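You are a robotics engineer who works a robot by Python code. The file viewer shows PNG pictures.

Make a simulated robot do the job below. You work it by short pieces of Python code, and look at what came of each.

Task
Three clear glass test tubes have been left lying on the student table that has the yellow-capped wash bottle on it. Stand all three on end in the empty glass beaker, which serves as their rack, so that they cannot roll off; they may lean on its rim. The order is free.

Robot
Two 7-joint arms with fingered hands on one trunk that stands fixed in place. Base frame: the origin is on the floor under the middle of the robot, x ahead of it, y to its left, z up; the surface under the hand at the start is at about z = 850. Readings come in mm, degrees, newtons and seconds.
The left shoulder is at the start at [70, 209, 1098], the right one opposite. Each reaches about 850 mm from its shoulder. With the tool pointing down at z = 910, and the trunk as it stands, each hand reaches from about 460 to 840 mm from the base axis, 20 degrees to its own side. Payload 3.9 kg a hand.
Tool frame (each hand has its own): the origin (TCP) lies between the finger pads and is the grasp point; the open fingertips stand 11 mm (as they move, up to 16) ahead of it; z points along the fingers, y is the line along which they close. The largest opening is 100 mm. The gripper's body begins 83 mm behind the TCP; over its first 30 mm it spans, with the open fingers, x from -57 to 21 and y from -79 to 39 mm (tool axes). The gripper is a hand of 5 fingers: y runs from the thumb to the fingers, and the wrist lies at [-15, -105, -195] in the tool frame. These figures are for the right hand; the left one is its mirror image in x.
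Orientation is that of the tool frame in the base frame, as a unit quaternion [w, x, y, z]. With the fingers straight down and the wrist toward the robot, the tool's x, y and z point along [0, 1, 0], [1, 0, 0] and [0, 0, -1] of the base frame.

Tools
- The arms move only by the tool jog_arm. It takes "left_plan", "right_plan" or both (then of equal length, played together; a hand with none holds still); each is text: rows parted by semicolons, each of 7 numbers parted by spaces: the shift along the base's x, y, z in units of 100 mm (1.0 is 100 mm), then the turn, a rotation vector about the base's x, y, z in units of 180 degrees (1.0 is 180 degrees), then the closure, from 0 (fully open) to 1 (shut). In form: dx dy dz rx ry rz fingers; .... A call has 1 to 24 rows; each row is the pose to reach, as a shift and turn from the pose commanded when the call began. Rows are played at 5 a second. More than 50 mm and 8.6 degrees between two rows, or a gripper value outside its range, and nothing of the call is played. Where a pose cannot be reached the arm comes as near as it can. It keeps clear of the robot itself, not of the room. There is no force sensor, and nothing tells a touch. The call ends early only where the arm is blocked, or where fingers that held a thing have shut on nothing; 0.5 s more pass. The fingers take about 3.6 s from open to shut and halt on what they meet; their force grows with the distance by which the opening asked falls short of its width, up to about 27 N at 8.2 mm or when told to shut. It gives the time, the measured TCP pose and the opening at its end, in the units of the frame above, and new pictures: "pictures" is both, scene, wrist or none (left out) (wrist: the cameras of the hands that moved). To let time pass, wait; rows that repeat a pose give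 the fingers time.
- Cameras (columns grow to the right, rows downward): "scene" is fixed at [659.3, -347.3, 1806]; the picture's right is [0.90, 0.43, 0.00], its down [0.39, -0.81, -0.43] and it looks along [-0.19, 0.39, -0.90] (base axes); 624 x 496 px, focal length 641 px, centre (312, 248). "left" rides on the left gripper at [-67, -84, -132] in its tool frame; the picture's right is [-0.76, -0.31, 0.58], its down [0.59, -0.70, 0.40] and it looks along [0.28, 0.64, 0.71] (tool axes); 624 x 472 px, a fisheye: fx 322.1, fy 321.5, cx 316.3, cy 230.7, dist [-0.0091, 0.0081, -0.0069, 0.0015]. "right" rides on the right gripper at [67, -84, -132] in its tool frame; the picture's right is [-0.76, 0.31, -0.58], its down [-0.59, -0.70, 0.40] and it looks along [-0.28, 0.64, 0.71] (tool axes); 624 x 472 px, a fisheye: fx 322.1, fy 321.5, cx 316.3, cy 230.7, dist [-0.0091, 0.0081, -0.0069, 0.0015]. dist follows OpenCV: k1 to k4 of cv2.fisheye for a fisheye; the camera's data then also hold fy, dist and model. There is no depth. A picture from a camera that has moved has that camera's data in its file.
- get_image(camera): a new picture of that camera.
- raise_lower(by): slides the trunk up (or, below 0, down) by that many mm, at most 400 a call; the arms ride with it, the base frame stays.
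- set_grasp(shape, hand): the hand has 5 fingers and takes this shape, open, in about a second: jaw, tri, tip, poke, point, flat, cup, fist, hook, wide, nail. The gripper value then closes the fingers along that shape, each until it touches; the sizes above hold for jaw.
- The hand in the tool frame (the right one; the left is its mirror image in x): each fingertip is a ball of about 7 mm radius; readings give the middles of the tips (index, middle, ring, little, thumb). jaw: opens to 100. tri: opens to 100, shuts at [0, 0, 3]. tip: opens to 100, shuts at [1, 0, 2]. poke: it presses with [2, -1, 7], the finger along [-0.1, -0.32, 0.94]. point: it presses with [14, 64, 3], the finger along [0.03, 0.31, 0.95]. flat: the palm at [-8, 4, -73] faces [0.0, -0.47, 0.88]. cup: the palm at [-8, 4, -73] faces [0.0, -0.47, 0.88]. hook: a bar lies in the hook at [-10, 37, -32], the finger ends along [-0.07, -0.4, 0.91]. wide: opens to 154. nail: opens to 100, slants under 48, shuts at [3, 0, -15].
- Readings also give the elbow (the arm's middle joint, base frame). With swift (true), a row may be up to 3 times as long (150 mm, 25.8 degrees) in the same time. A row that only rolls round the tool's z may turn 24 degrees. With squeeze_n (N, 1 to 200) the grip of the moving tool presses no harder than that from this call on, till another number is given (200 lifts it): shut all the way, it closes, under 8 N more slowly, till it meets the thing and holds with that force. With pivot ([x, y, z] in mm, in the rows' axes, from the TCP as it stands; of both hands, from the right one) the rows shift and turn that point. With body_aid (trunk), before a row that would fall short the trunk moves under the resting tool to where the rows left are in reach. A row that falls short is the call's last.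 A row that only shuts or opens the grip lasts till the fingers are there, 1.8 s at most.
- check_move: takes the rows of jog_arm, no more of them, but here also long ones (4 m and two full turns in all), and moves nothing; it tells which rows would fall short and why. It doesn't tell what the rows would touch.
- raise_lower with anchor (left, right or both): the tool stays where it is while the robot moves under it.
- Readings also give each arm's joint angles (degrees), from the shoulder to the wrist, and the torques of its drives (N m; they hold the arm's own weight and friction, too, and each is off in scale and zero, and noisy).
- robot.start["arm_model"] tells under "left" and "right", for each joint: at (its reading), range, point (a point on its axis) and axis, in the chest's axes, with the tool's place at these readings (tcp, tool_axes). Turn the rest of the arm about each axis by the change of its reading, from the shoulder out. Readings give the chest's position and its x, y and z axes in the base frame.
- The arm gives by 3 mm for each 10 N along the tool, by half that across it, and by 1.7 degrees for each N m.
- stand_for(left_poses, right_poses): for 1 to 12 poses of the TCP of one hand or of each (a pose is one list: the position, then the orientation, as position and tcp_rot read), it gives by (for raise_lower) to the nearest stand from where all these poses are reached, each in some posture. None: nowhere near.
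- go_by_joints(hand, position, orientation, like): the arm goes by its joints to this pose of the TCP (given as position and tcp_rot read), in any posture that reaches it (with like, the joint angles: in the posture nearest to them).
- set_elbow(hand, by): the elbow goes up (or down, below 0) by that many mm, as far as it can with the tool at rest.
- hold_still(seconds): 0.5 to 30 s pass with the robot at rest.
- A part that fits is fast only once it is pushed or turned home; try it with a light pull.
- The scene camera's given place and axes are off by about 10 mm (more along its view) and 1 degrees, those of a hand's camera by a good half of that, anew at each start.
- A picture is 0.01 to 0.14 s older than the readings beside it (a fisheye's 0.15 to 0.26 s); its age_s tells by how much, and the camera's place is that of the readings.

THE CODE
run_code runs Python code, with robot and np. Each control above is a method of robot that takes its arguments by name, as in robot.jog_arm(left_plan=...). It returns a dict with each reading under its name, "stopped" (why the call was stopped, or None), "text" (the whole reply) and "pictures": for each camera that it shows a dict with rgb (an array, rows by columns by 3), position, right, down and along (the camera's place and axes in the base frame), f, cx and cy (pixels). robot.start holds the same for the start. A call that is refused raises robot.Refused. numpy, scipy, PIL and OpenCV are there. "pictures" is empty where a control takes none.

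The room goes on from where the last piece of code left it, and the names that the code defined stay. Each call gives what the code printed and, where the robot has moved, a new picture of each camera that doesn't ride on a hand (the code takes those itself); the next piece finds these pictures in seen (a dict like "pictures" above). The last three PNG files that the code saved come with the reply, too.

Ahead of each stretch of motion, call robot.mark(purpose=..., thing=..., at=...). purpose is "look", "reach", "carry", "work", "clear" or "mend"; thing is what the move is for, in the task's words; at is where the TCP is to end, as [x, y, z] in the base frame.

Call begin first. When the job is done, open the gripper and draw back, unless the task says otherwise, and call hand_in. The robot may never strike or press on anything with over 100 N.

Request:
begin()

```text
The code runs in /workdir/runs/start0.
clock: 0.0
left_position: [569.7, 187.8, 1228.4]
left_tcp_rot: [0.0, 0.74, 0.673, -0.001]
left_grip_width: 100.0
left_shape: jaw
left_fingertips: [[-5.9, 55.3, 0.3], [10.6, 56.7, 4.3], [28.2, 58.6, 0.0], [42.9, 53.3, -20.8], [0.3, -58.1, 3.4]]
left_joint angles: [164.7, 29.4, 34.4, 81.4, -24.4, -76.9, 42.8]
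left_joint torques: [11.89, -2.95, 4.77, -6.42, -0.2, 0.48, 0.0]
left_elbow: [161.3, 335.4, 1341.5]
right_position: [521.6, -320.1, 1224.2]
right_tcp_rot: [0.0, 0.74, 0.673, 0.0]
right_grip_width: 100.0
right_shape: jaw
right_fingertips: [[6.3, 55.3, 0.5], [-11.3, 57.7, 4.2], [-27.6, 56.3, 0.4], [-42.9, 52.9, -20.5], [-0.7, -57.7, 2.9]]
right_joint angles: [169.6, 53.3, 39.7, 89.9, -40.2, -94.2, 56.1]
right_joint torques: [7.86, -7.58, 8.93, -4.94, -0.56, 0.51, -0.14]
right_elbow: [123.6, -428.7, 1276.7]
trunk travel left (down, up): [-740.0, 100.0]
chest position: [-0.8, 0.5, 1098.1]
chest axes: [[1.0, 0.0, 0.0], [0.0, 1.0, 0.0], [0.0, 0.0, 1.0]]
at 0 s; pictures: scene
```

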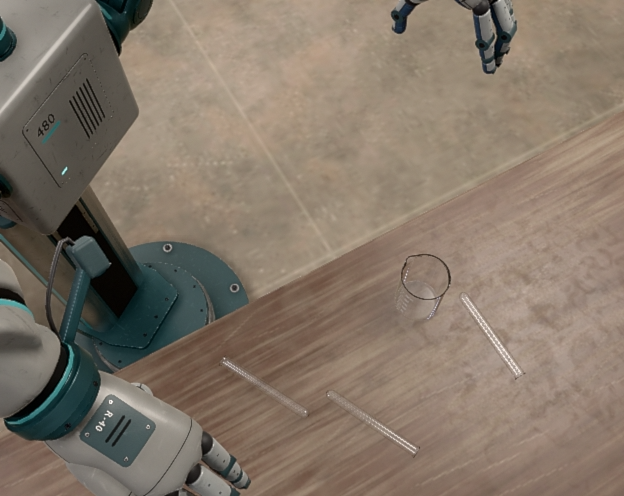

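```python
from PIL import Image
import cv2, json
print({k:v for k,v in robot.start.items() if k not in('pictures','text')})
P={}
for c in ['scene','left','right']:
    r=robot.get_image(camera=c)
    P[c]=r['pictures'][c]
    print(c,{k:v for k,v in P[c].items() if k!='rgb'})
    Image.fromarray(P[c]['rgb']).resize((1248,int(P[c]['rgb'].shape[0]*2)),Image.LANCZOS).save(c+'.png')
```

```text
{'stopped': None, 'clock': 0.0, 'left_position': [569.7, 187.8, 1228.4], 'left_tcp_rot': [0.0, 0.74, 0.673, -0.001], 'left_grip_width': 100.0, 'left_shape': 'jaw', 'left_fingertips': [[-5.9, 55.3, 0.3], [10.6, 56.7, 4.3], [28.2, 58.6, 0.0], [42.9, 53.3, -20.8], [0.3, -58.1, 3.4]], 'left_joint angles': [164.7, 29.4, 34.4, 81.4, -24.4, -76.9, 42.8], 'left_joint torques': [11.89, -2.95, 4.77, -6.42, -0.2, 0.48, 0.0], 'left_elbow': [161.3, 335.4, 1341.5], 'right_position': [521.6, -320.1, 1224.2], 'right_tcp_rot': [0.0, 0.74, 0.673, 0.0], 'right_grip_width': 100.0, 'right_shape': 'jaw', 'right_fingertips': [[6.3, 55.3, 0.5], [-11.3, 57.7, 4.2], [-27.6, 56.3, 0.4], [-42.9, 52.9, -20.5], [-0.7, -57.7, 2.9]], 'right_joint angles': [169.6, 53.3, 39.7, 89.9, -40.2, -94.2, 56.1], 'right_joint torques': [7.86, -7.58, 8.93, -4.94, -0.56, 0.51, -0.14], 'right_elbow': [123.6, -428.7, 1276.7], 'trunk travel left (down, up)': [-740.0, 100.0], 'chest position': [-0.8, 0.5, 1098.1], 'chest axes': [[1.0, 0.0, 0.0], [0.0, 1.0, 0.0], [0.0, 0.0, 1.0]], 'arm_model': {'left': {'at': [164.68, 29.39, 34.39, 81.41, -24.35, -76.88, 42.81], 'range': [[-66.0, 170.0], [-23.0, 147.0], [-147.0, 147.0], [2.0, 144.0], [-164.0, 164.0], [-164.0, 164.0], [-172.0, 172.0]], 'point': [[70.0, 139.5, 0.0], [70.0, 208.7, 0.0], [89.9, 251.2, 72.6], [162.1, 335.5, 243.6], [261.4, 307.6, 286.8], [466.1, 212.9, 326.7], [499.1, 209.8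, 282.8]], 'axis': [[0.0, -1.0, 0.0], [-0.9645, 0.0, 0.2642], [-0.2302, -0.4908, -0.8403], [0.4377, 0.719, -0.5399], [-0.8938, 0.4133, -0.1742], [-0.8273, -0.56, 0.0447], [-0.5997, 0.0566, 0.7982]], 'slides': [False, False, False, False, False, False, False], 'tcp': [569.6, 188.1, 131.8], 'tool_axes': [[0.0939, 0.9956, 0.0], [0.9956, -0.0939, 0.0007], [0.0007, -0.0001, -1.0]]}, 'right': {'at': [169.6, 53.34, 39.68, 89.87, -40.21, -94.2, 56.1], 'range': [[-66.0, 170.0], [-23.0, 147.0], [-147.0, 147.0], [2.0, 144.0], [-164.0, 164.0], [-164.0, 164.0], [-172.0, 172.0]], 'point': [[70.0, -139.5, 0.0], [70.0, -208.7, 0.0], [79.3, -278.1, 50.8], [126.2, -428.6, 180.0], [221.0, -411.5, 236.9], [415.6, -324.6, 320.8], [448.6, -327.7, 276.8]], 'axis': [[0.0, -1.0, 0.0], [0.9836, 0.0, -0.1805], [0.1078, -0.8022, 0.5872], [-0.5165, 0.4595, 0.7226], [0.8497, 0.3793, 0.3662], [0.8257, -0.5631, 0.0331], [0.5992, -0.0565, -0.7986]], 'slides': [False, False, False, False, False, False, False], 'tcp': [521.8, -319.6, 125.8], 'tool_axes': [[0.094, 0.9956, 0.0001], [0.9956, -0.094, 0.0], [0.0001, 0.0001, -1.0]]}}}
scene {'position': array([ 659.3, -347.3, 1806. ]), 'right': array([0.9034, 0.4289, 0.    ]), 'down': array([ 0.3867, -0.8146, -0.4324]), 'along': array([-0.1854,  0.3906, -0.9017]), 'f': 641.1, 'cx': 312.0, 'cy': 248.0, 'age_s': 0.046}
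left {'position': array([ 480. ,  129.5, 1361.7]), 'right': array([-0.3765, -0.7245, -0.5774]), 'down': array([-0.6444,  0.6525, -0.3986]), 'along': array([ 0.6656,  0.222 , -0.7125]), 'f': 322.1, 'cx': 316.3, 'cy': 230.7, 'fy': 321.5, 'dist': array([-0.0091,  0.0081, -0.0069,  0.0015]), 'model': 'fisheye', 'age_s': 0.239}
right {'position': array([ 442.5, -245.6, 1355.5]), 'right': array([ 0.2347, -0.7819,  0.5774]), 'down': array([-0.7553, -0.5207, -0.398 ]), 'along': array([ 0.6119, -0.3427, -0.7129]), 'f': 322.1, 'cx': 316.3, 'cy': 230.7, 'fy': 321.5, 'dist': array([-0.0091,  0.0081, -0.0069,  0.0015]), 'model': 'fisheye', 'age_s': 0.22}
at 0 s; pictures: scene.png, left.png, right.png
```

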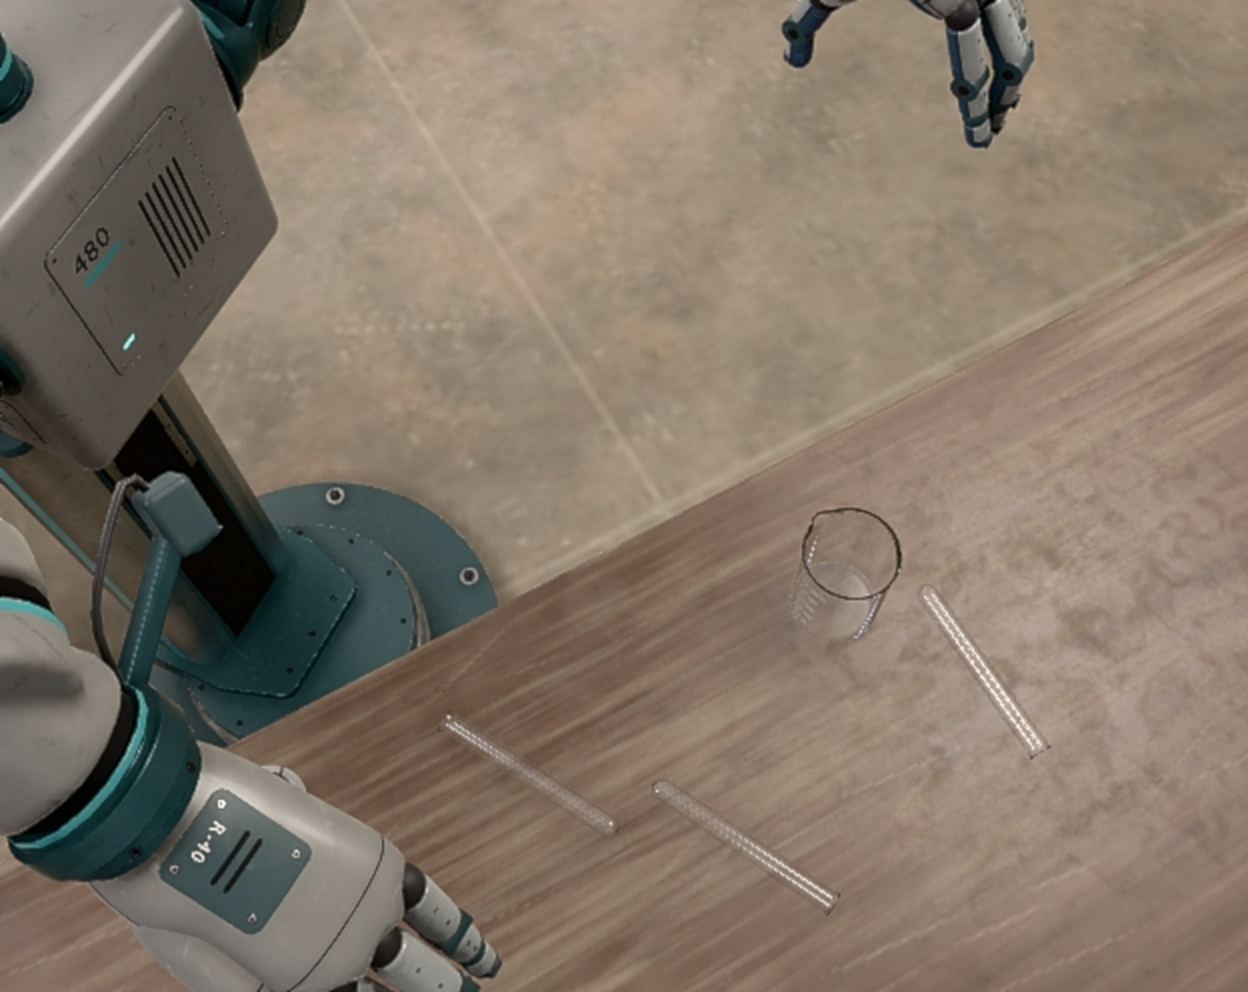

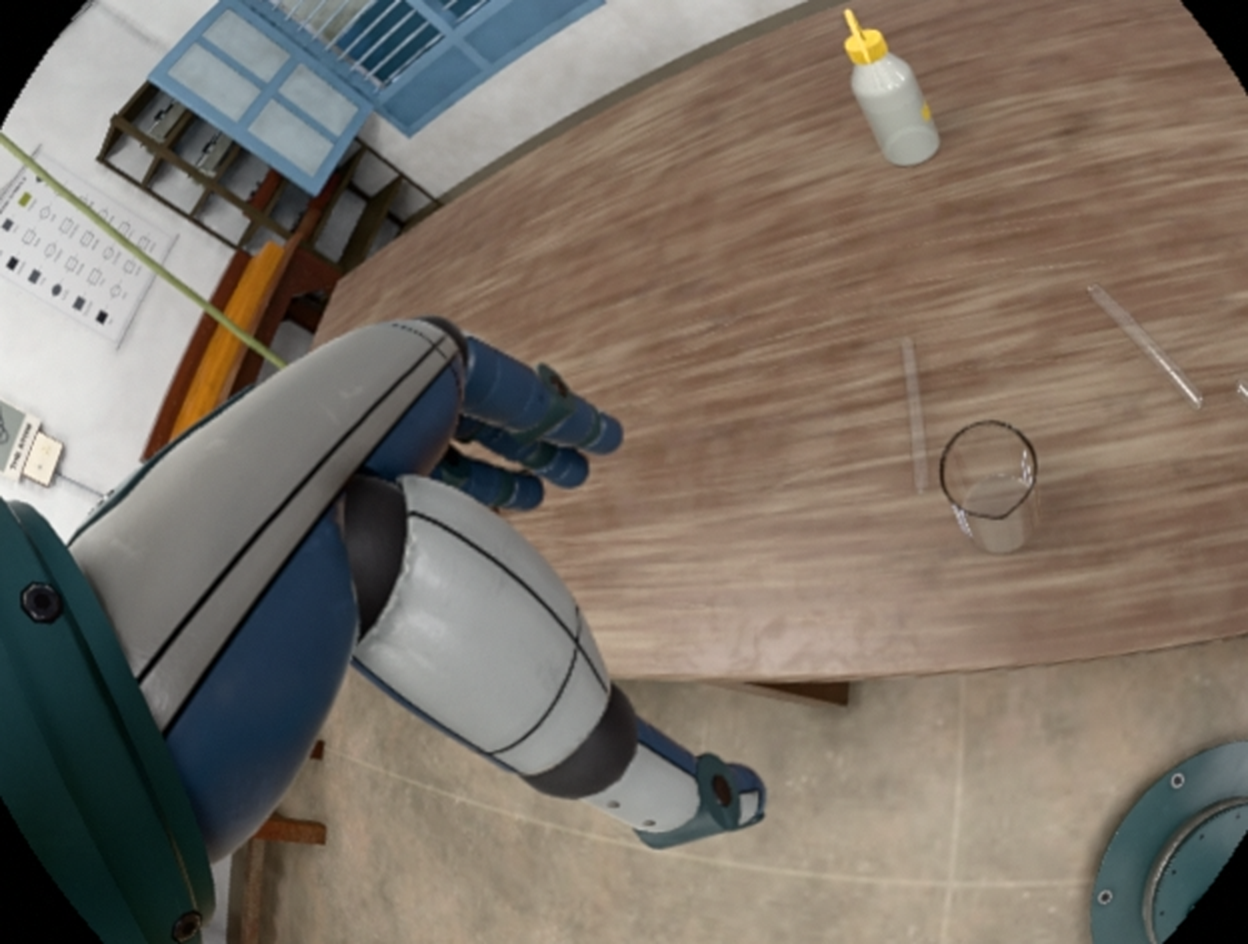

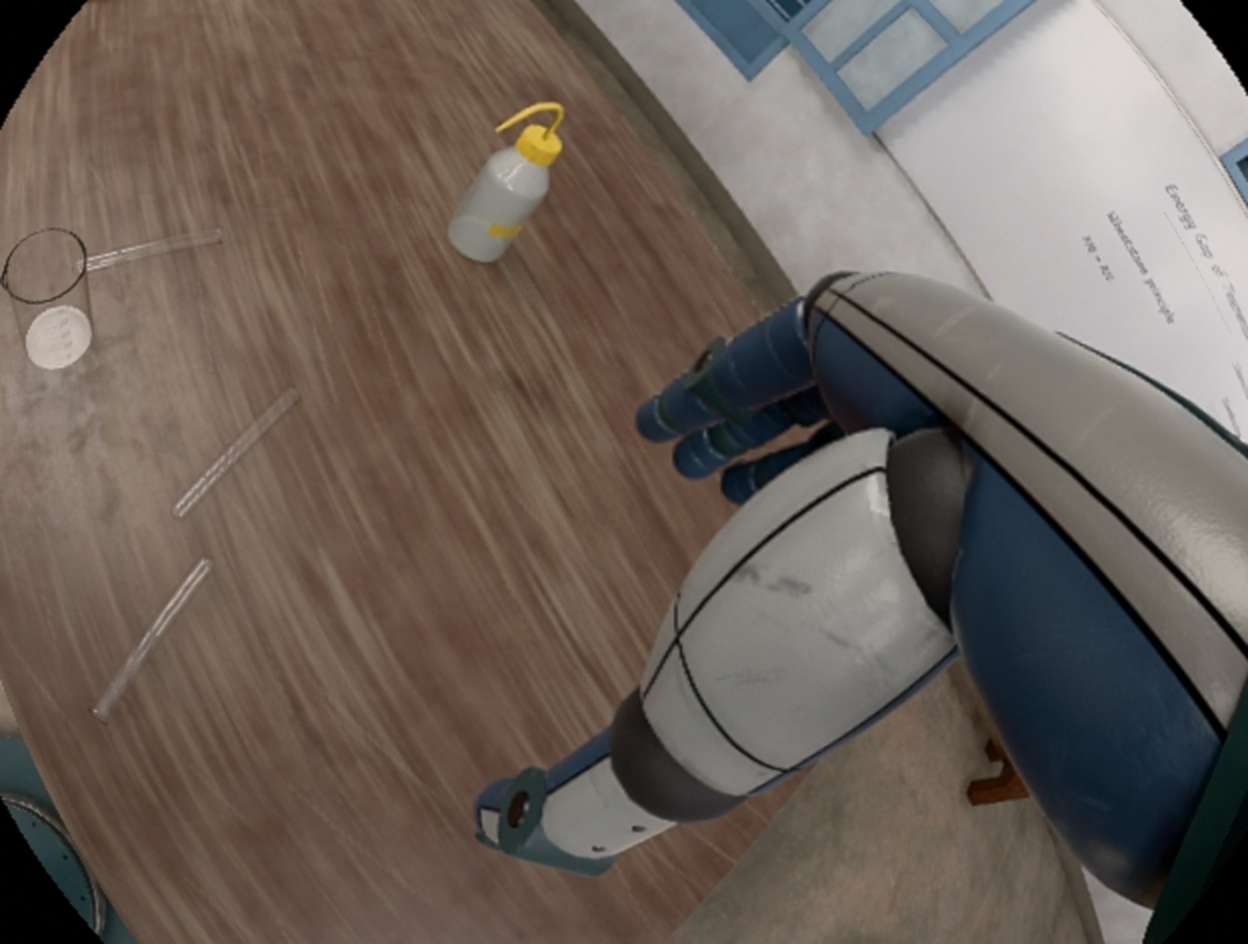

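```python
from scipy.spatial.transform import Rotation as Rot
np.set_printoptions(precision=2,suppress=True,linewidth=160)
def camR(c): 
    M=np.array([c['right'],c['down'],c['along']],float).T
    U,S,V=np.linalg.svd(M); return U@V
def ray(c,u,v):
    if c.get('model')=='fisheye':
        K=np.array([[c['f'],0,c['cx']],[0,c['fy'],c['cy']],[0,0,1.]])
        x=(u-c['cx'])/c['f']; y=(v-c['cy'])/c['fy']; td=np.hypot(x,y); t=td; k=c['dist']
        for i in range(20): t=td/(1+k[0]*t**2+k[1]*t**4+k[2]*t**6+k[3]*t**8)
        d=np.array([np.sin(t)*x/td,np.sin(t)*y/td,np.cos(t)])
    else:
        d=np.array([(u-c['cx'])/c['f'],(v-c['cy'])/c['f'],1.])
    d=camR(c)@d
    return np.array(c['position'],float),d/np.linalg.norm(d)
def proj(c,p):
    p=np.atleast_2d(np.array(p,float)); q=(p-np.array(c['position']))@camR(c)
    if c.get('model')=='fisheye':
        r=np.hypot(q[:,0],q[:,1]); t=np.arctan2(r,q[:,2]); k=c['dist']
        td=t*(1+k[0]*t**2+k[1]*t**4+k[2]*t**6+k[3]*t**8)
        return np.c_[c['cx']+c['f']*td*q[:,0]/r,c['cy']+c['fy']*td*q[:,1]/r]
    return np.c_[c['cx']+c['f']*q[:,0]/q[:,2],c['cy']+c['f']*q[:,1]/q[:,2]]
def onz(c,u,v,z):
    o,d=ray(c,u,v); return o+d*(z-o[2])/d[2]
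def tri(obs):
    A=np.zeros((3,3));b=np.zeros(3)
    rs=[ray(*o) for o in obs]
    for o,d in rs:
        M=np.eye(3)-np.outer(d,d);A+=M;b+=M@o
    p=np.linalg.solve(A,b)
    return p,[round(float(np.linalg.norm(np.cross(p-o,d))),1) for o,d in rs]
def crop(c,x0,y0,x1,y1,s,name=None,pts=None,grid=10):
    im=Image.fromarray(c['rgb']).crop((x0,y0,x1,y1)).resize(((x1-x0)*s,(y1-y0)*s),Image.BICUBIC)
    a=np.array(im)
    for x in range((x0//grid+1)*grid,x1,grid):
        X=int((x-x0+.5)*s); cv2.line(a,(X,0),(X,6),(255,255,0),1)
        if x%(2*grid)==0: cv2.putText(a,str(x),(X-12,18),0,.4,(255,255,0),1)
    for y in range((y0//grid+1)*grid,y1,grid):
        Y=int((y-y0+.5)*s); cv2.line(a,(0,Y),(6,Y),(255,255,0),1)
        if y%(2*grid)==0: cv2.putText(a,str(y),(8,Y+4),0,.4,(255,255,0),1)
    if pts is not None:
        for u,v in pts: cv2.circle(a,(int((u-x0+.5)*s),int((v-y0+.5)*s)),1,(0,255,0),-1)
    if name: Image.fromarray(a).save(name)
    return a
crop(P['scene'],380,240,540,390,7,'a.png')
crop(P['scene'],205,340,435,470,6,'b.png')
crop(P['right'],0,100,170,380,5,'c.png')
```

```text
at 0 s; pictures: a.png, b.png, c.png
```

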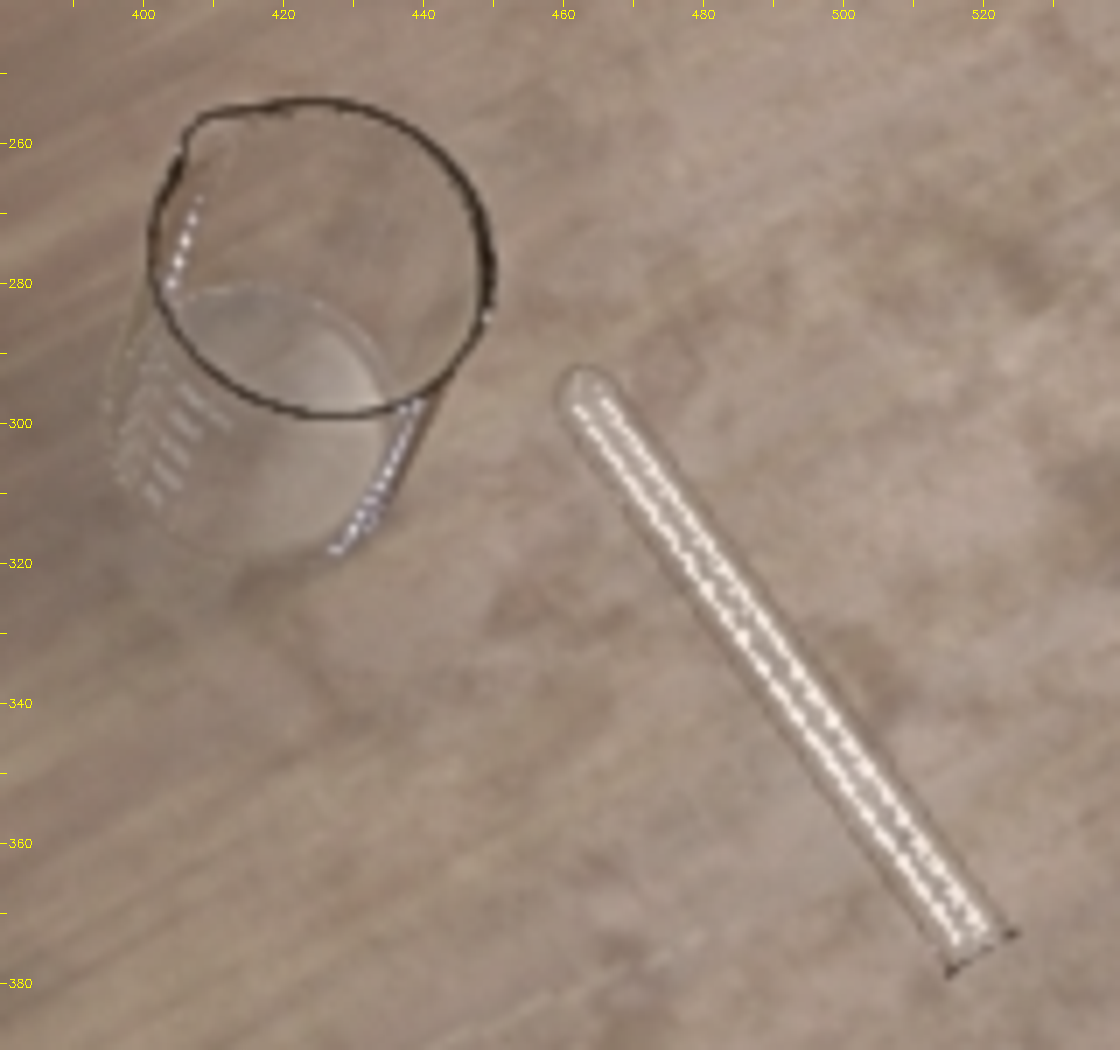

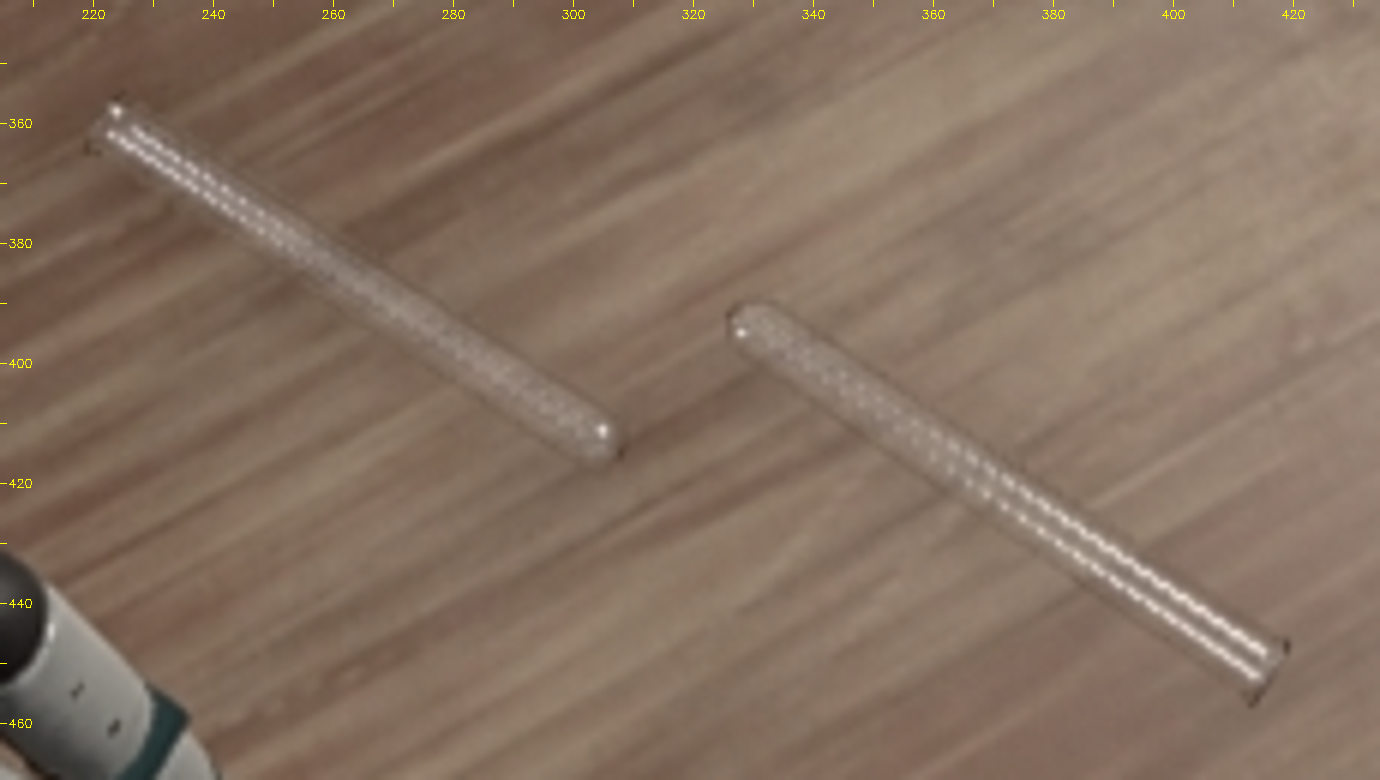

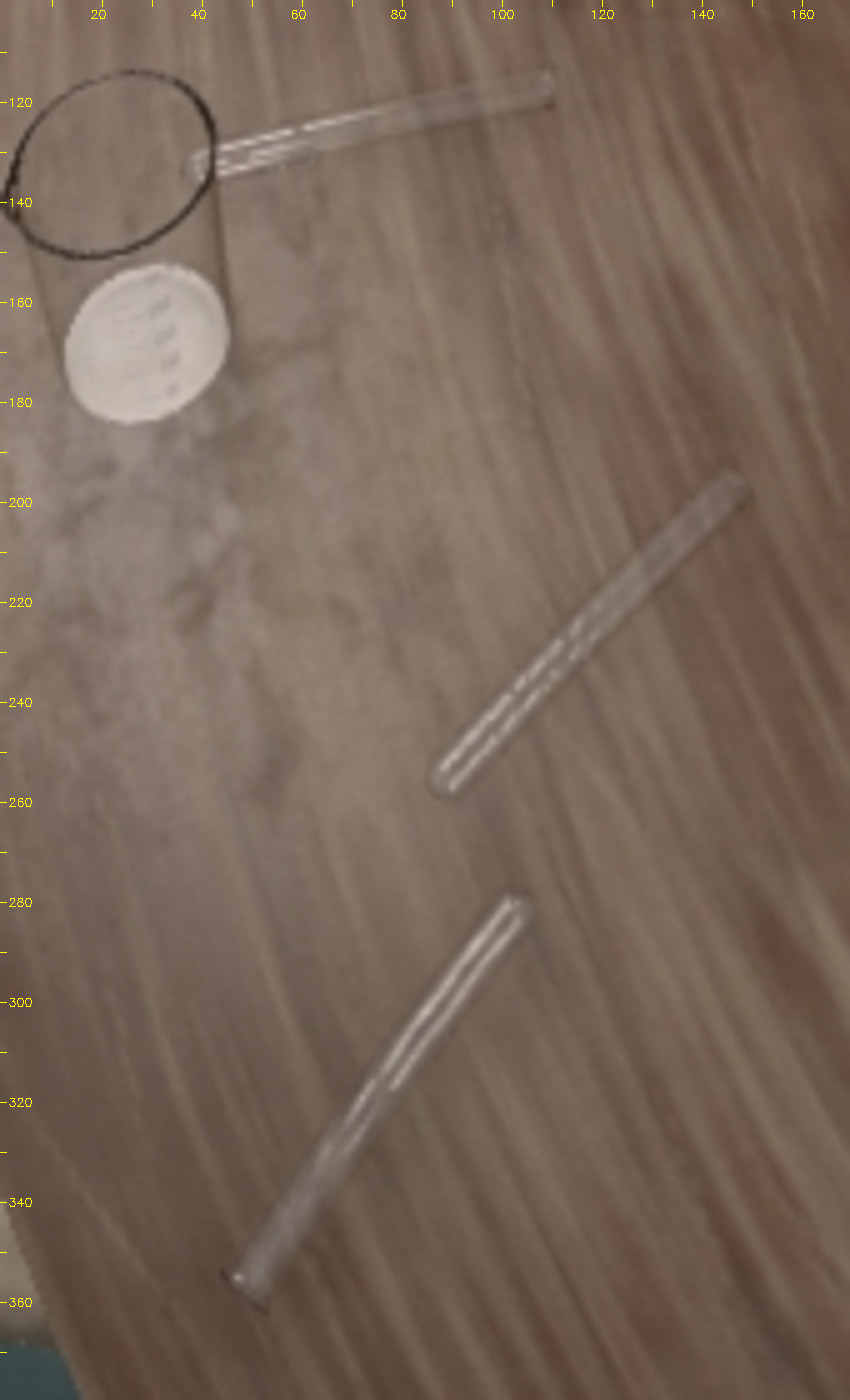

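```python
crop(P['left'],440,130,624,290,7,'a.png')
S,L,R=P['scene'],P['left'],P['right']
obs={
'A_mouth':[(S,222,360),(R,48.5,357.5)],
'A_bot':[(S,307.7,414.5),(R,104,279)],
'B_bot':[(S,326,392),(R,87,257.5),(L,601,202.5)],
'B_mouth':[(S,416.3,452),(R,148,195.5),(L,545.5,143)],
'C_bot':[(S,460.5,292.5),(R,37.5,133.5),(L,460.5,246)],
'C_mouth':[(S,519.7,375.7),(R,110.5,117),(L,453,168.5)],
'rim':[(S,425.2,276.5),(R,22,132.3),(L,493.7,233.7)],
'base':[(S,415.5,300.3),(R,29,168.3),(L,498,256)]}
for k,o in obs.items():
    print(k,*tri(o),[onz(*q,857) for q in o])
```

```text
A_mouth [ 408.8  -149.78  805.47] [4.9, 4.9] [array([ 421.69, -164.64,  857.  ]), array([ 412.13, -154.28,  857.  ])]
A_bot [ 570.34 -171.    812.26] [3.6, 3.6] [array([ 574.09, -182.42,  857.  ]), array([ 560.23, -173.81,  857.  ])]
B_bot [ 579.29 -139.45  863.56] [6.3, 8.9, 3.4] [array([ 584.4 , -141.12,  857.  ]), array([ 573.84, -132.71,  857.  ]), array([ 582.45, -146.49,  857.  ])]
B_mouth [ 730.34 -163.65  861.47] [5.9, 7.9, 4.3] [array([ 736.55, -163.6 ,  857.  ]), array([ 725.58, -158.74,  857.  ]), array([ 733.75, -171.35,  857.  ])]
C_bot [703.35  88.28 862.99] [7.7, 7.0, 4.9] [array([710.91,  94.14, 857.  ]), array([699.21,  93.75, 857.  ]), array([705.33,  82.86, 857.  ])]
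C_mouth [826.5   -0.88 865.65] [8.5, 9.9, 6.5] [array([836.33,   5.55, 857.  ]), array([821.73,   5.14, 857.  ]), array([834.26,  -9.96, 857.  ])]
rim [643.87  50.52 951.25] [7.5, 7.4, 4.2] [array([650.31,  95.93, 857.  ]), array([681.92, 122.22, 857.  ]), array([680.99,  27.19, 857.  ])]
base [645.27  50.97 855.88] [5.9, 8.2, 3.9] [array([651.16,  51.14, 857.  ]), array([636.73,  52.31, 857.  ]), array([646.97,  47.62, 857.  ])]
at 0 s; pictures: a.png
```

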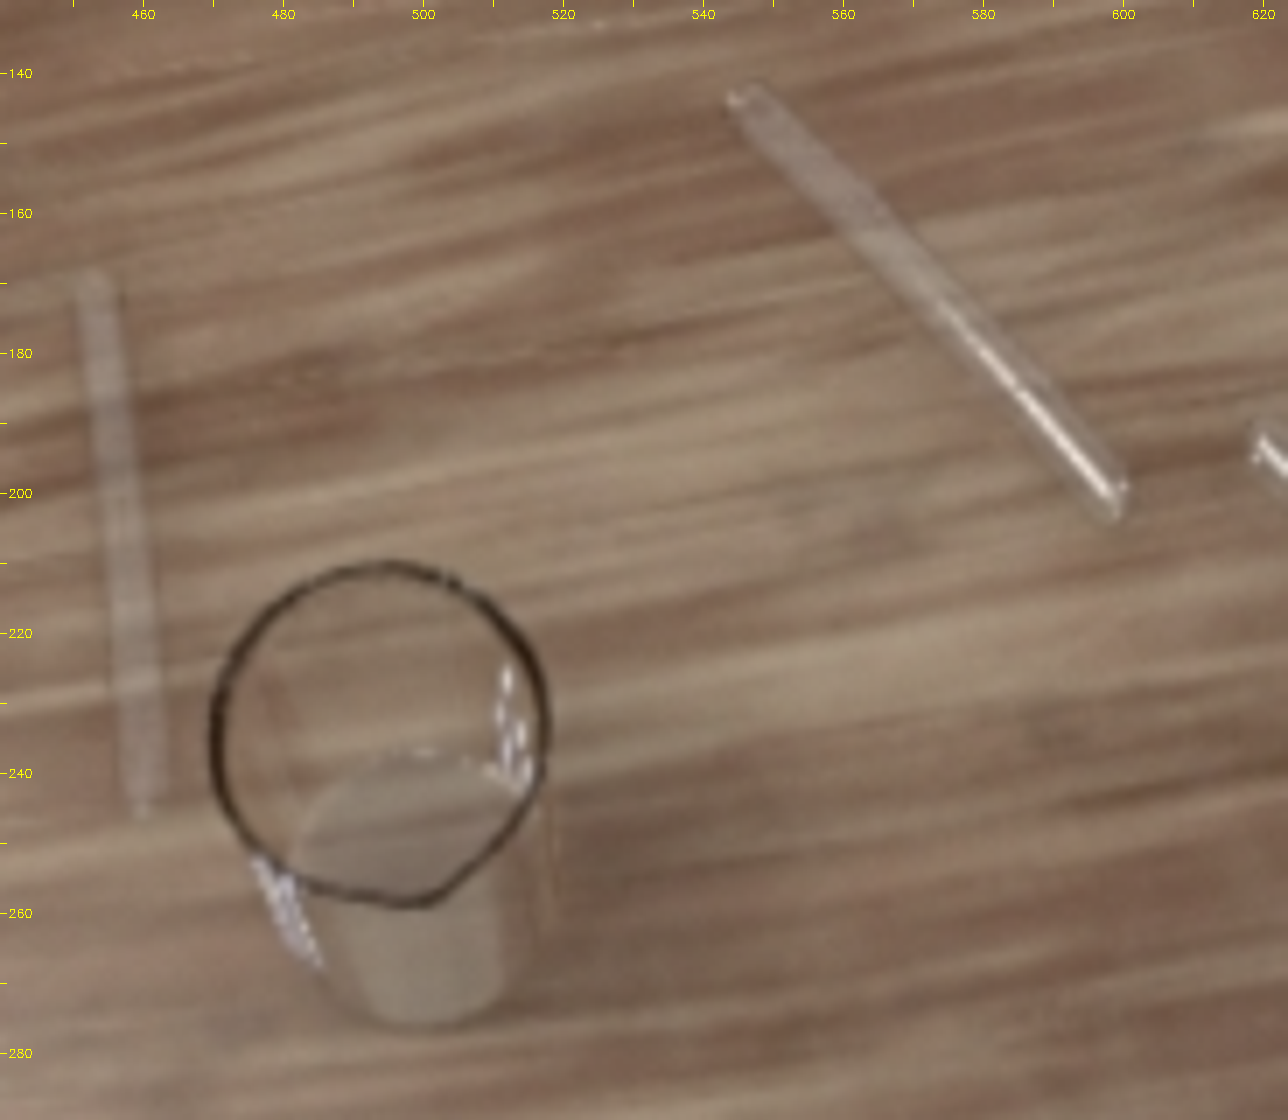

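```python
from scipy.optimize import least_squares
AM=robot.start['arm_model']
def q2R(q): return Rot.from_quat([q[1],q[2],q[3],q[0]]).as_matrix()
def R2q(M):
    q=Rot.from_matrix(M).as_quat(); return [float(q[3]),float(q[0]),float(q[1]),float(q[2])]
def fk(q,hand='right',chest=np.array([0,0,1098.])):
    m=AM[hand]; Rr=np.eye(3); t=np.zeros(3); pts=[]
    for i in range(7):
        a=np.array(m['axis'][i]);a=a/np.linalg.norm(a);p=np.array(m['point'][i])
        pts.append(Rr@p+t+chest)
        Ri=Rot.from_rotvec(a*np.radians(q[i]-m['at'][i])).as_matrix()
        t=Rr@(p-Ri@p)+t; Rr=Rr@Ri
    return Rr@np.array(m['tcp'])+t+chest, Rr@np.array(m['tool_axes']).T, np.array(pts)
q0=np.array(AM['right']['at'])
p,M,pts=fk(q0); print(p,M); print((pts-p)@M)
for e in [2,10,20,30,40,60,90]:
    q=q0.copy();q[3]=e
    ds=[]
    for j5 in [-90,-40,0,40,90]:
        q[4]=j5;p,M,pts=fk(q); ds.append(np.linalg.norm(pts[5]-pts[1]))
    print(e,np.array(ds))
def rv(a,deg): 
    a=np.array(a,float); return Rot.from_rotvec(a/np.linalg.norm(a)*np.radians(deg)).as_matrix()
def graspR(xdir,roll,tilt):
    # xdir: heading of tool x; roll>0 lowers the wrist about the tube axis; tilt>0 lowers the index side
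    x=np.array([np.cos(np.radians(xdir)),np.sin(np.radians(xdir)),0]); z=np.array([0,0,-1.]); y=np.cross(z,x)
    M=np.c_[x,y,z]
    return M@rv([1,0,0],-roll)@rv([0,1,0],-tilt)
for nm,pos,xd in [('C',[799,20,862],144),('B',[696,-158,862],171),('A',[445,-164,862],172),('A2',[450,-165,862],-8)]:
    for roll,tilt in ([(0,0),(10,10),(10,20),(15,15),(20,10),(20,20),(25,15),(15,25)] if nm=='C' else [(0,0),(0,10),(0,20),(10,0),(10,10)]):
        M=graspR(xd,roll,tilt); w=np.array(pos)+M@[-15,-105,-195]
        r=robot.stand_for(right_poses=[list(map(float,pos))+R2q(M)])
        print(nm,roll,tilt,w,round(np.linalg.norm(w-[70,-209,1098])),r['text'][:150])
```

```text
[ 521.8 -319.6 1223.8] [[ 0.09  1.    0.  ]
 [ 1.   -0.09  0.  ]
 [ 0.    0.   -1.  ]]
[[ 136.83 -466.74  125.77]
 [  67.93 -460.24  125.77]
 [  -0.29 -444.45   74.96]
 [-145.7  -383.61  -54.25]
 [-119.76 -290.84 -111.14]
 [ -14.94 -105.26 -195.01]
 [ -14.93  -72.12 -151.01]]
2 [626.02 626.02 626.02 626.02 626.02]
10 [627.88 627.88 627.88 627.88 627.88]
20 [625.93 625.93 625.94 625.94 625.94]
30 [619.24 619.25 619.25 619.26 619.26]
40 [607.87 607.88 607.89 607.89 607.89]
60 [571.47 571.48 571.5  571.5  571.5 ]
90 [485.11 485.13 485.14 485.16 485.15]
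C 0 0 [ 749.42  -73.76 1057.  ] 694 by: None
C 10 10 [ 702.91  -79.78 1035.45] 649 by: None
C 10 20 [ 676.44  -59.2  1029.28] 628 by: None
C 15 15 [ 681.03  -81.16 1020.51] 629 by: None
C 20 10 [ 686.43 -102.46 1008.99] 632 by: None
C 20 20 [ 660.58  -81.03 1003.1 ] 612 by: None
C 25 15 [ 666.2  -101.57  991.85] 615 by: None
C 15 25 [ 655.86  -59.94 1011.66] 611 by: None
B 0 0 [ 694.39 -264.05 1057.  ] 628 by: None
B 0 10 [ 660.72 -258.72 1056.64] 594 by: 0.0
B 0 20 [ 627.62 -253.48 1050.37] 561 by: 0.0
B 10 0 [ 689.34 -295.92 1035.8 ] 628 by: None
B 10 10 [ 655.68 -290.53 1035.45] 595 by: 0.0
A 0 0 [ 445.24 -270.07 1057.  ] 382 by: 0.0
A 0 10 [ 411.48 -265.32 1056.64] 349 by: 0.0
A 0 20 [ 378.3  -260.66 1050.37] 316 by: 0.0
A 10 0 [ 440.75 -302.02 1035.8 ] 387 by: 0.0
A 10 10 [ 407.   -297.21 1035.45] 354 by: 0.0
A2 0 0 [ 449.76  -58.93 1057.  ] 410 by: 0.0
A2 0 10 [ 483.52  -63.68 1056.64] 440 by: 0.0
A2 0 20 [ 516.7   -68.34 1050.37] 471 by: 0.0
A2 10 0 [ 454.25  -26.98 1035.8 ] 430 by: 0.0
A2 10 10 [ 488.    -31.79 1035.45] 458 by: 0.0
at 0 s; pictures: scene
```

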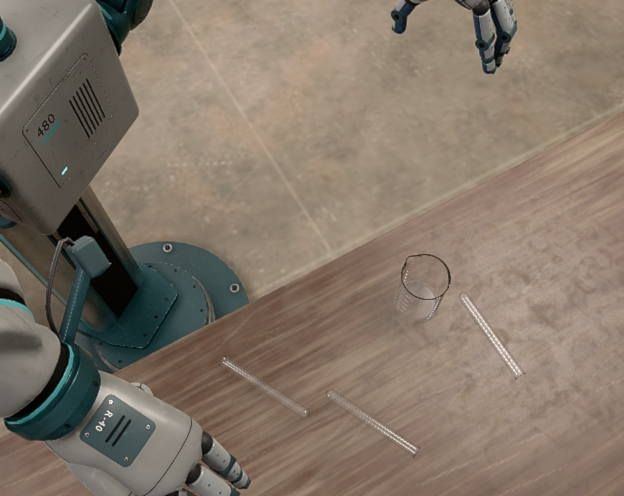

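```python
def rowfor(p0,R0,p,M,g):
    d=(np.array(p)-p0)/100; r=Rot.from_matrix(M@R0.T).as_rotvec()/np.pi
    return ' '.join('%.5f'%v for v in [*d,*r,g])
p0=np.array(robot.start['right_position']);R0=q2R(robot.start['right_tcp_rot'])
for pos,xd,roll,tilt in [([799,20,862],144,20,20),([799,20,862],144,30,5),([799,20,862],144,10,10),([696,-158,862],171,0,0),([696,-158,862],171,0,5),([696,-158,862],171,0,10),([445,-164,862],172,0,15),([450,-165,862],-8,0,0)]:
    M=graspR(xd,roll,tilt); w=np.array(pos)+M@[-15,-105,-195]
    r=robot.check_move(right_plan=rowfor(p0,R0,pos,M,0))
    print(pos,xd,roll,tilt,round(np.linalg.norm(w-[70,-209,1098])),round(np.linalg.norm((w-[70,-209,1098])[:2])),r['text'])
print(r.keys())
```

```text
[799, 20, 862] 144 20 20 612 604 every row is in reach
right fingertips at the last pose, as now bent (base frame): [[825.0, 66.0, 878.0], [840.0, 57.0, 881.0], [850.0, 46.0, 890.0], [848.0, 32.0, 912.0], [769.0, -23.0, 839.0]]
[799, 20, 862] 144 30 5 633 621 right hand would fall short: row 1 (row 1: the arm is stretched; short by 6.0 mm and 1.0 degrees; the last pose is in reach with the trunk moved by -50.0 mm; with body_aid the robot looks for a place from which the rows are in reach)
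right fingertips at the last pose, as now bent (base frame): [[822.0, 63.0, 889.0], [838.0, 55.0, 888.0], [850.0, 43.0, 892.0], [852.0, 24.0, 909.0], [771.0, -19.0, 830.0]]
[799, 20, 862] 144 10 10 649 646 right hand would fall short: row 1 (row 1: the arm is stretched; short by 28.0 mm and 3.0 degrees; no clear posture reaches the last pose from here; with body_aid the robot looks for a place from which the rows are in reach)
right fingertips at the last pose, as now bent (base frame): [[826.0, 68.0, 870.0], [842.0, 59.0, 870.0], [854.0, 49.0, 876.0], [858.0, 36.0, 899.0], [766.0, -26.0, 849.0]]
[696, -158, 862] 171 0 0 628 627 every row is in reach
right fingertips at the last pose, as now bent (base frame): [[699.0, -102.0, 862.0], [716.0, -103.0, 858.0], [733.0, -106.0, 862.0], [747.0, -112.0, 883.0], [687.0, -215.0, 859.0]]
[696, -158, 862] 171 0 5 611 610 every row is in reach
right fingertips at the last pose, as now bent (base frame): [[699.0, -102.0, 861.0], [716.0, -103.0, 859.0], [733.0, -106.0, 864.0], [745.0, -112.0, 886.0], [687.0, -215.0, 859.0]]
[696, -158, 862] 171 0 10 594 593 every row is in reach
right fingertips at the last pose, as now bent (base frame): [[699.0, -102.0, 861.0], [716.0, -103.0, 860.0], [732.0, -105.0, 866.0], [743.0, -111.0, 890.0], [688.0, -215.0, 859.0]]
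[445, -164, 862] 172 0 15 332 329 every row is in reach
right fingertips at the last pose, as now bent (base frame): [[447.0, -108.0, 860.0], [465.0, -109.0, 861.0], [480.0, -111.0, 869.0], [488.0, -116.0, 893.0], [438.0, -221.0, 859.0]]
[450, -165, 862] -8 0 0 410 408 every row is in reach
right fingertips at the last pose, as now bent (base frame): [[449.0, -220.0, 862.0], [431.0, -219.0, 858.0], [415.0, -217.0, 862.0], [400.0, -211.0, 883.0], [458.0, -107.0, 859.0]]
dict_keys(['stopped', 'text', 'every row is in reach', 'right fingertips at the last pose, as now bent (base frame)', 'pictures'])
at 0 s; pictures: scene
```

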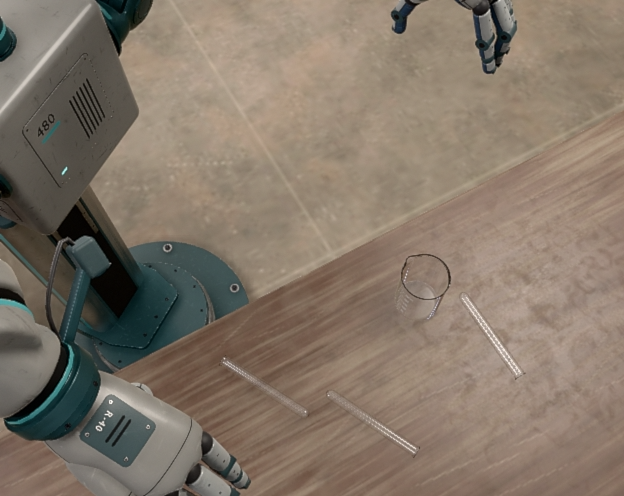

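```python
robot.mark(purpose='reach',thing='nearest test tube',at=[445,-162,862])
r=robot.set_grasp(shape='tri',hand='right')
print(r['text'])
LOG=[]
def snap(tag,cams=('right','scene')):
    out={}
    for c in cams:
        r=robot.get_image(camera=c); out[c]=r['pictures'][c]; out['r']=r
    out['tag']=tag; LOG.append(out); return out
def big(c,name): Image.fromarray(c['rgb']).resize((1248,c['rgb'].shape[0]*2),Image.LANCZOS).save(name)
s=snap('start_tri',('right','scene','left')); s['st']=r; big(s['right'],'a.png'); print(s['r']['text'])
```

```text
clock: 0.9
left_position: [569.7, 187.8, 1228.5]
left_tcp_rot: [0.0, 0.74, 0.673, -0.001]
left_grip_width: 100.0
left_shape: jaw
left_fingertips: [[-5.9, 55.3, 0.3], [10.6, 56.7, 4.3], [28.2, 58.6, 0.0], [42.9, 53.3, -20.8], [0.3, -58.1, 3.4]]
left_joint angles: [164.7, 29.4, 34.4, 81.4, -24.3, -76.9, 42.8]
left_joint torques: [12.22, -3.19, 5.39, -6.31, -0.21, 0.46, -0.06]
left_elbow: [161.3, 335.4, 1341.5]
right_position: [521.6, -320.1, 1224.3]
right_tcp_rot: [0.0, 0.74, 0.673, 0.0]
right_grip_width: 99.9
right_shape: tri
right_fingertips: [[9.2, 55.4, -0.4], [-9.6, 56.9, 4.6], [-23.9, -14.4, -35.3], [-34.8, -14.2, -41.6], [-0.7, -57.7, 2.9]]
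right_joint angles: [169.6, 53.3, 39.7, 89.9, -40.2, -94.2, 56.1]
right_joint torques: [7.75, -7.63, 8.99, -5.05, -0.55, 0.46, -0.12]
right_elbow: [123.6, -428.7, 1276.7]
trunk travel left (down, up): [-740.0, 100.0]
chest position: [-0.8, 0.5, 1098.1]
chest axes: [[1.0, 0.0, 0.0], [0.0, 1.0, 0.0], [0.0, 0.0, 1.0]]
taken
at 1 s; pictures: scene, a.png
```

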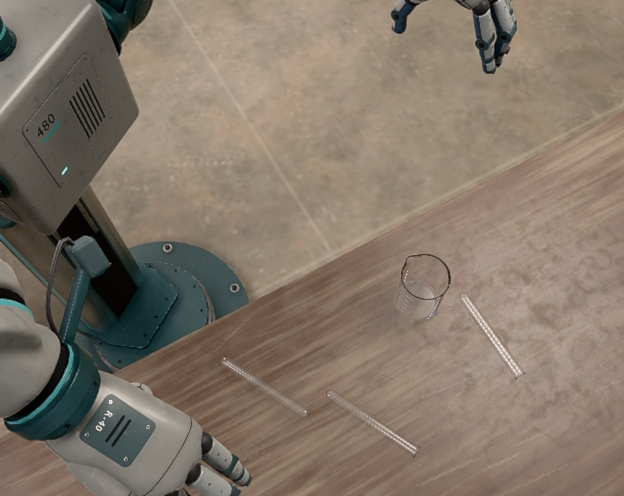

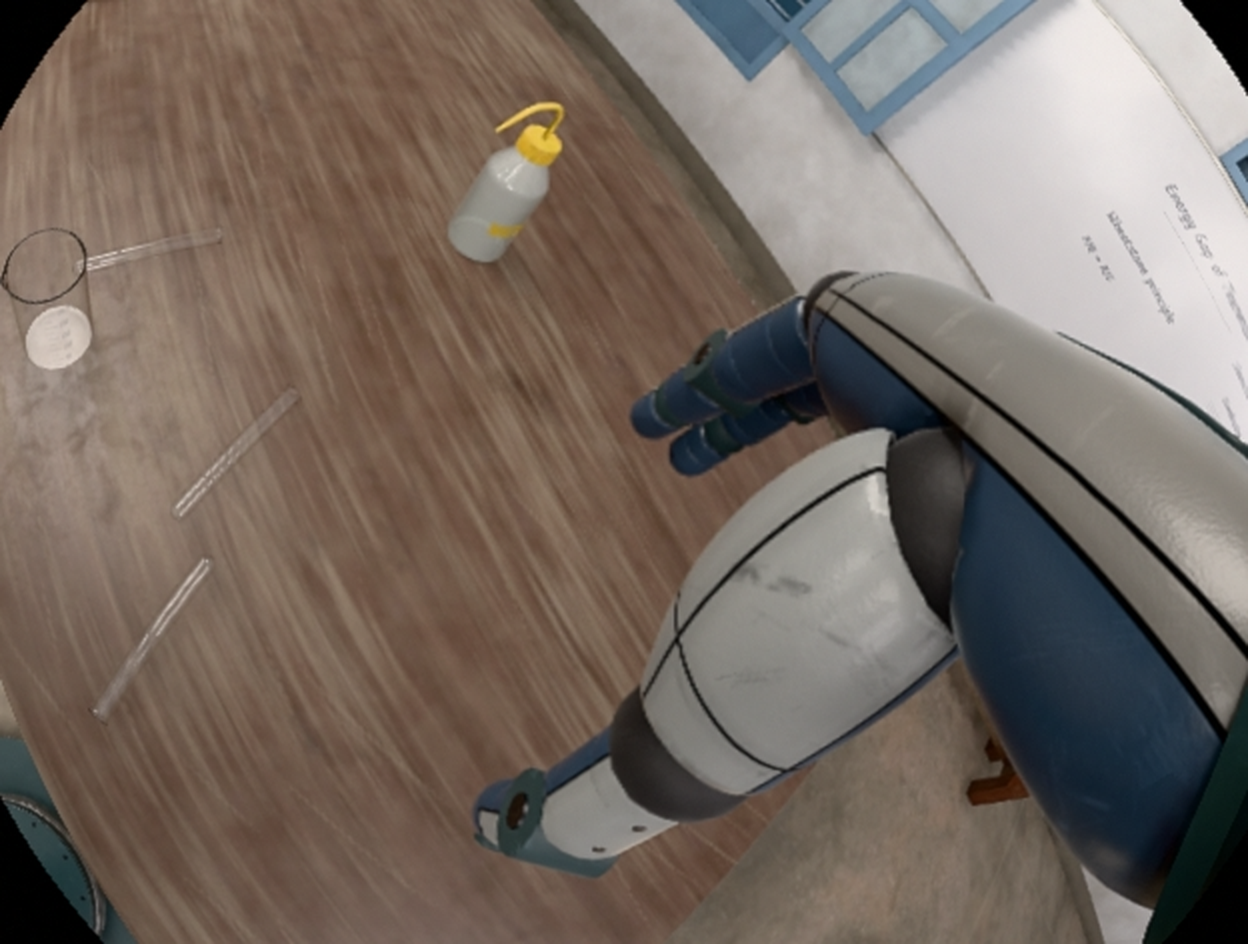

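```python
from scipy.spatial.transform import Slerp
CMD={'p':np.array([521.6,-320.1,1224.2]),'R':np.array(AM['right']['tool_axes']).T,'g':0.}
U,_,V=np.linalg.svd(CMD['R']);CMD['R']=U@V
def ang(A,B): return np.degrees(Rot.from_matrix(A@B.T).magnitude())
def ease(n,a=0.25):
    t=(np.arange(n)+.5)/n; v=np.minimum(1,np.minimum(t,1-t)/a+.25); return np.cumsum(v)/v.sum()
def seg(p1,R1,g1,vmax=40,wmax=7.5,start=None,nmin=1):
    p0,R0,g0=start if start else (CMD['p'],CMD['R'],CMD['g'])
    p1=np.array(p1,float); d=np.linalg.norm(p1-p0); a=ang(R1,R0); n=nmin
    while True:
        s=ease(n); m=np.diff(np.r_[0,s]).max()
        if d*m<=vmax and a*m<=wmax: break
        n+=1
    w=Rot.from_matrix(R1@R0.T).as_rotvec()
    return [(p0+(p1-p0)*t,Rot.from_rotvec(w*t).as_matrix()@R0,g0+(g1-g0)*t) for t in s]
def plan(rows): return '; '.join(rowfor(CMD['p'],CMD['R'],p,M,min(1,max(0,g))) for p,M,g in rows)
def chk(rows): 
    r=robot.check_move(right_plan=plan(rows)); print(r['text']); return r
ST={}
def show(r):
    print('t',r['clock'],'stopped',r['stopped'],'pos',r['right_position'],'err',np.array(r['right_position'])-CMD['p'],'roterr',np.degrees(Rot.from_matrix(q2R(r['right_tcp_rot'])@CMD['R'].T).as_rotvec()))
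    for k in ['right_grip_width','right_fingertips','right_joint angles','right_joint torques','right_elbow','chest position']: print(' ',k,r[k])
def play(rows,**kw):
    r=robot.jog_arm(right_plan=plan(rows),**kw)
    CMD['p'],CMD['R'],CMD['g']=rows[-1]
    ST['r']=r; show(r)
    if r['stopped']: print(r['text'])
    return r
def snap(tag,cams=('right','scene','left')):
    out={'tag':tag,'st':ST.get('r')}
    for c in cams: out[c]=robot.get_image(camera=c)['pictures'][c]
    LOG.append(out); return out
RA=graspR(172,0,12)
rows=seg([437,-162,950],RA,0.6); print(len(rows)); c=chk(rows)
if c['every row is in reach']:
    robot.mark(purpose='reach',thing='nearest test tube',at=[437,-162,864])
    play(rows); s=snap('A_pre'); big(s['right'],'a.png'); big(s['left'],'b.png')
else: print(c)
```

```text
14
every row is in reach
right fingertips at the last pose, as now bent (base frame): [[436.0, -106.0, 948.0], [455.0, -106.0, 948.0], [451.0, -179.0, 989.0], [461.0, -179.0, 998.0], [430.0, -219.0, 947.0]]
{'stopped': None, 'text': 'every row is in reach\nright fingertips at the last pose, as now bent (base frame): [[436.0, -106.0, 948.0], [455.0, -106.0, 948.0], [451.0, -179.0, 989.0], [461.0, -179.0, 998.0], [430.0, -219.0, 947.0]]', 'every row is in reach': '', 'right fingertips at the last pose, as now bent (base frame)': [[436.0, -106.0, 948.0], [455.0, -106.0, 948.0], [451.0, -179.0, 989.0], [461.0, -179.0, 998.0], [430.0, -219.0, 947.0]], 'pictures': {}}
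at 1 s; pictures: scene
```

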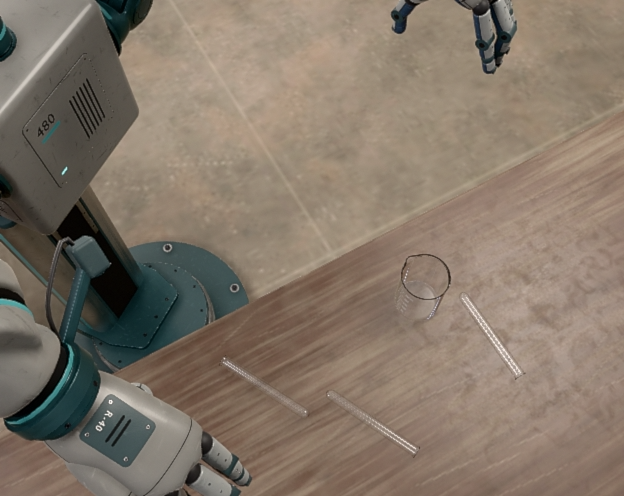

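```python
def chk(rows):
    r=robot.check_move(right_plan=plan(rows)); ok=r['text'].startswith('every row is in reach')
    if not ok: print(r['text'])
    return ok
robot.mark(purpose='reach',thing='nearest test tube',at=[437,-162,864])
play(rows); s=snap('A_pre'); big(s['right'],'a.png'); big(s['left'],'b.png')
```

```text
t 4.2 stopped None pos [436.4, -159.5, 949.1] err [-0.6  2.5 -0.9] roterr [ 0.02 -0.09  0.05]
  right_grip_width 38.7
  right_fingertips [[8.6, 26.2, 4.5], [-7.8, 26.1, 4.0], [-24.3, -16.9, -41.2], [-32.7, -16.3, -49.0], [0.2, -26.5, 3.3]]
  right_joint angles [132.8, 77.9, 53.5, 127.2, -47.7, -62.8, -27.8]
  right_joint torques [7.97, -4.63, 9.81, -2.54, 0.14, 0.64, -0.08]
  right_elbow [143.2, -483.9, 1139.1]
  chest position [-0.3, 0.0, 1097.3]
at 4 s; pictures: scene, a.png, b.png
```

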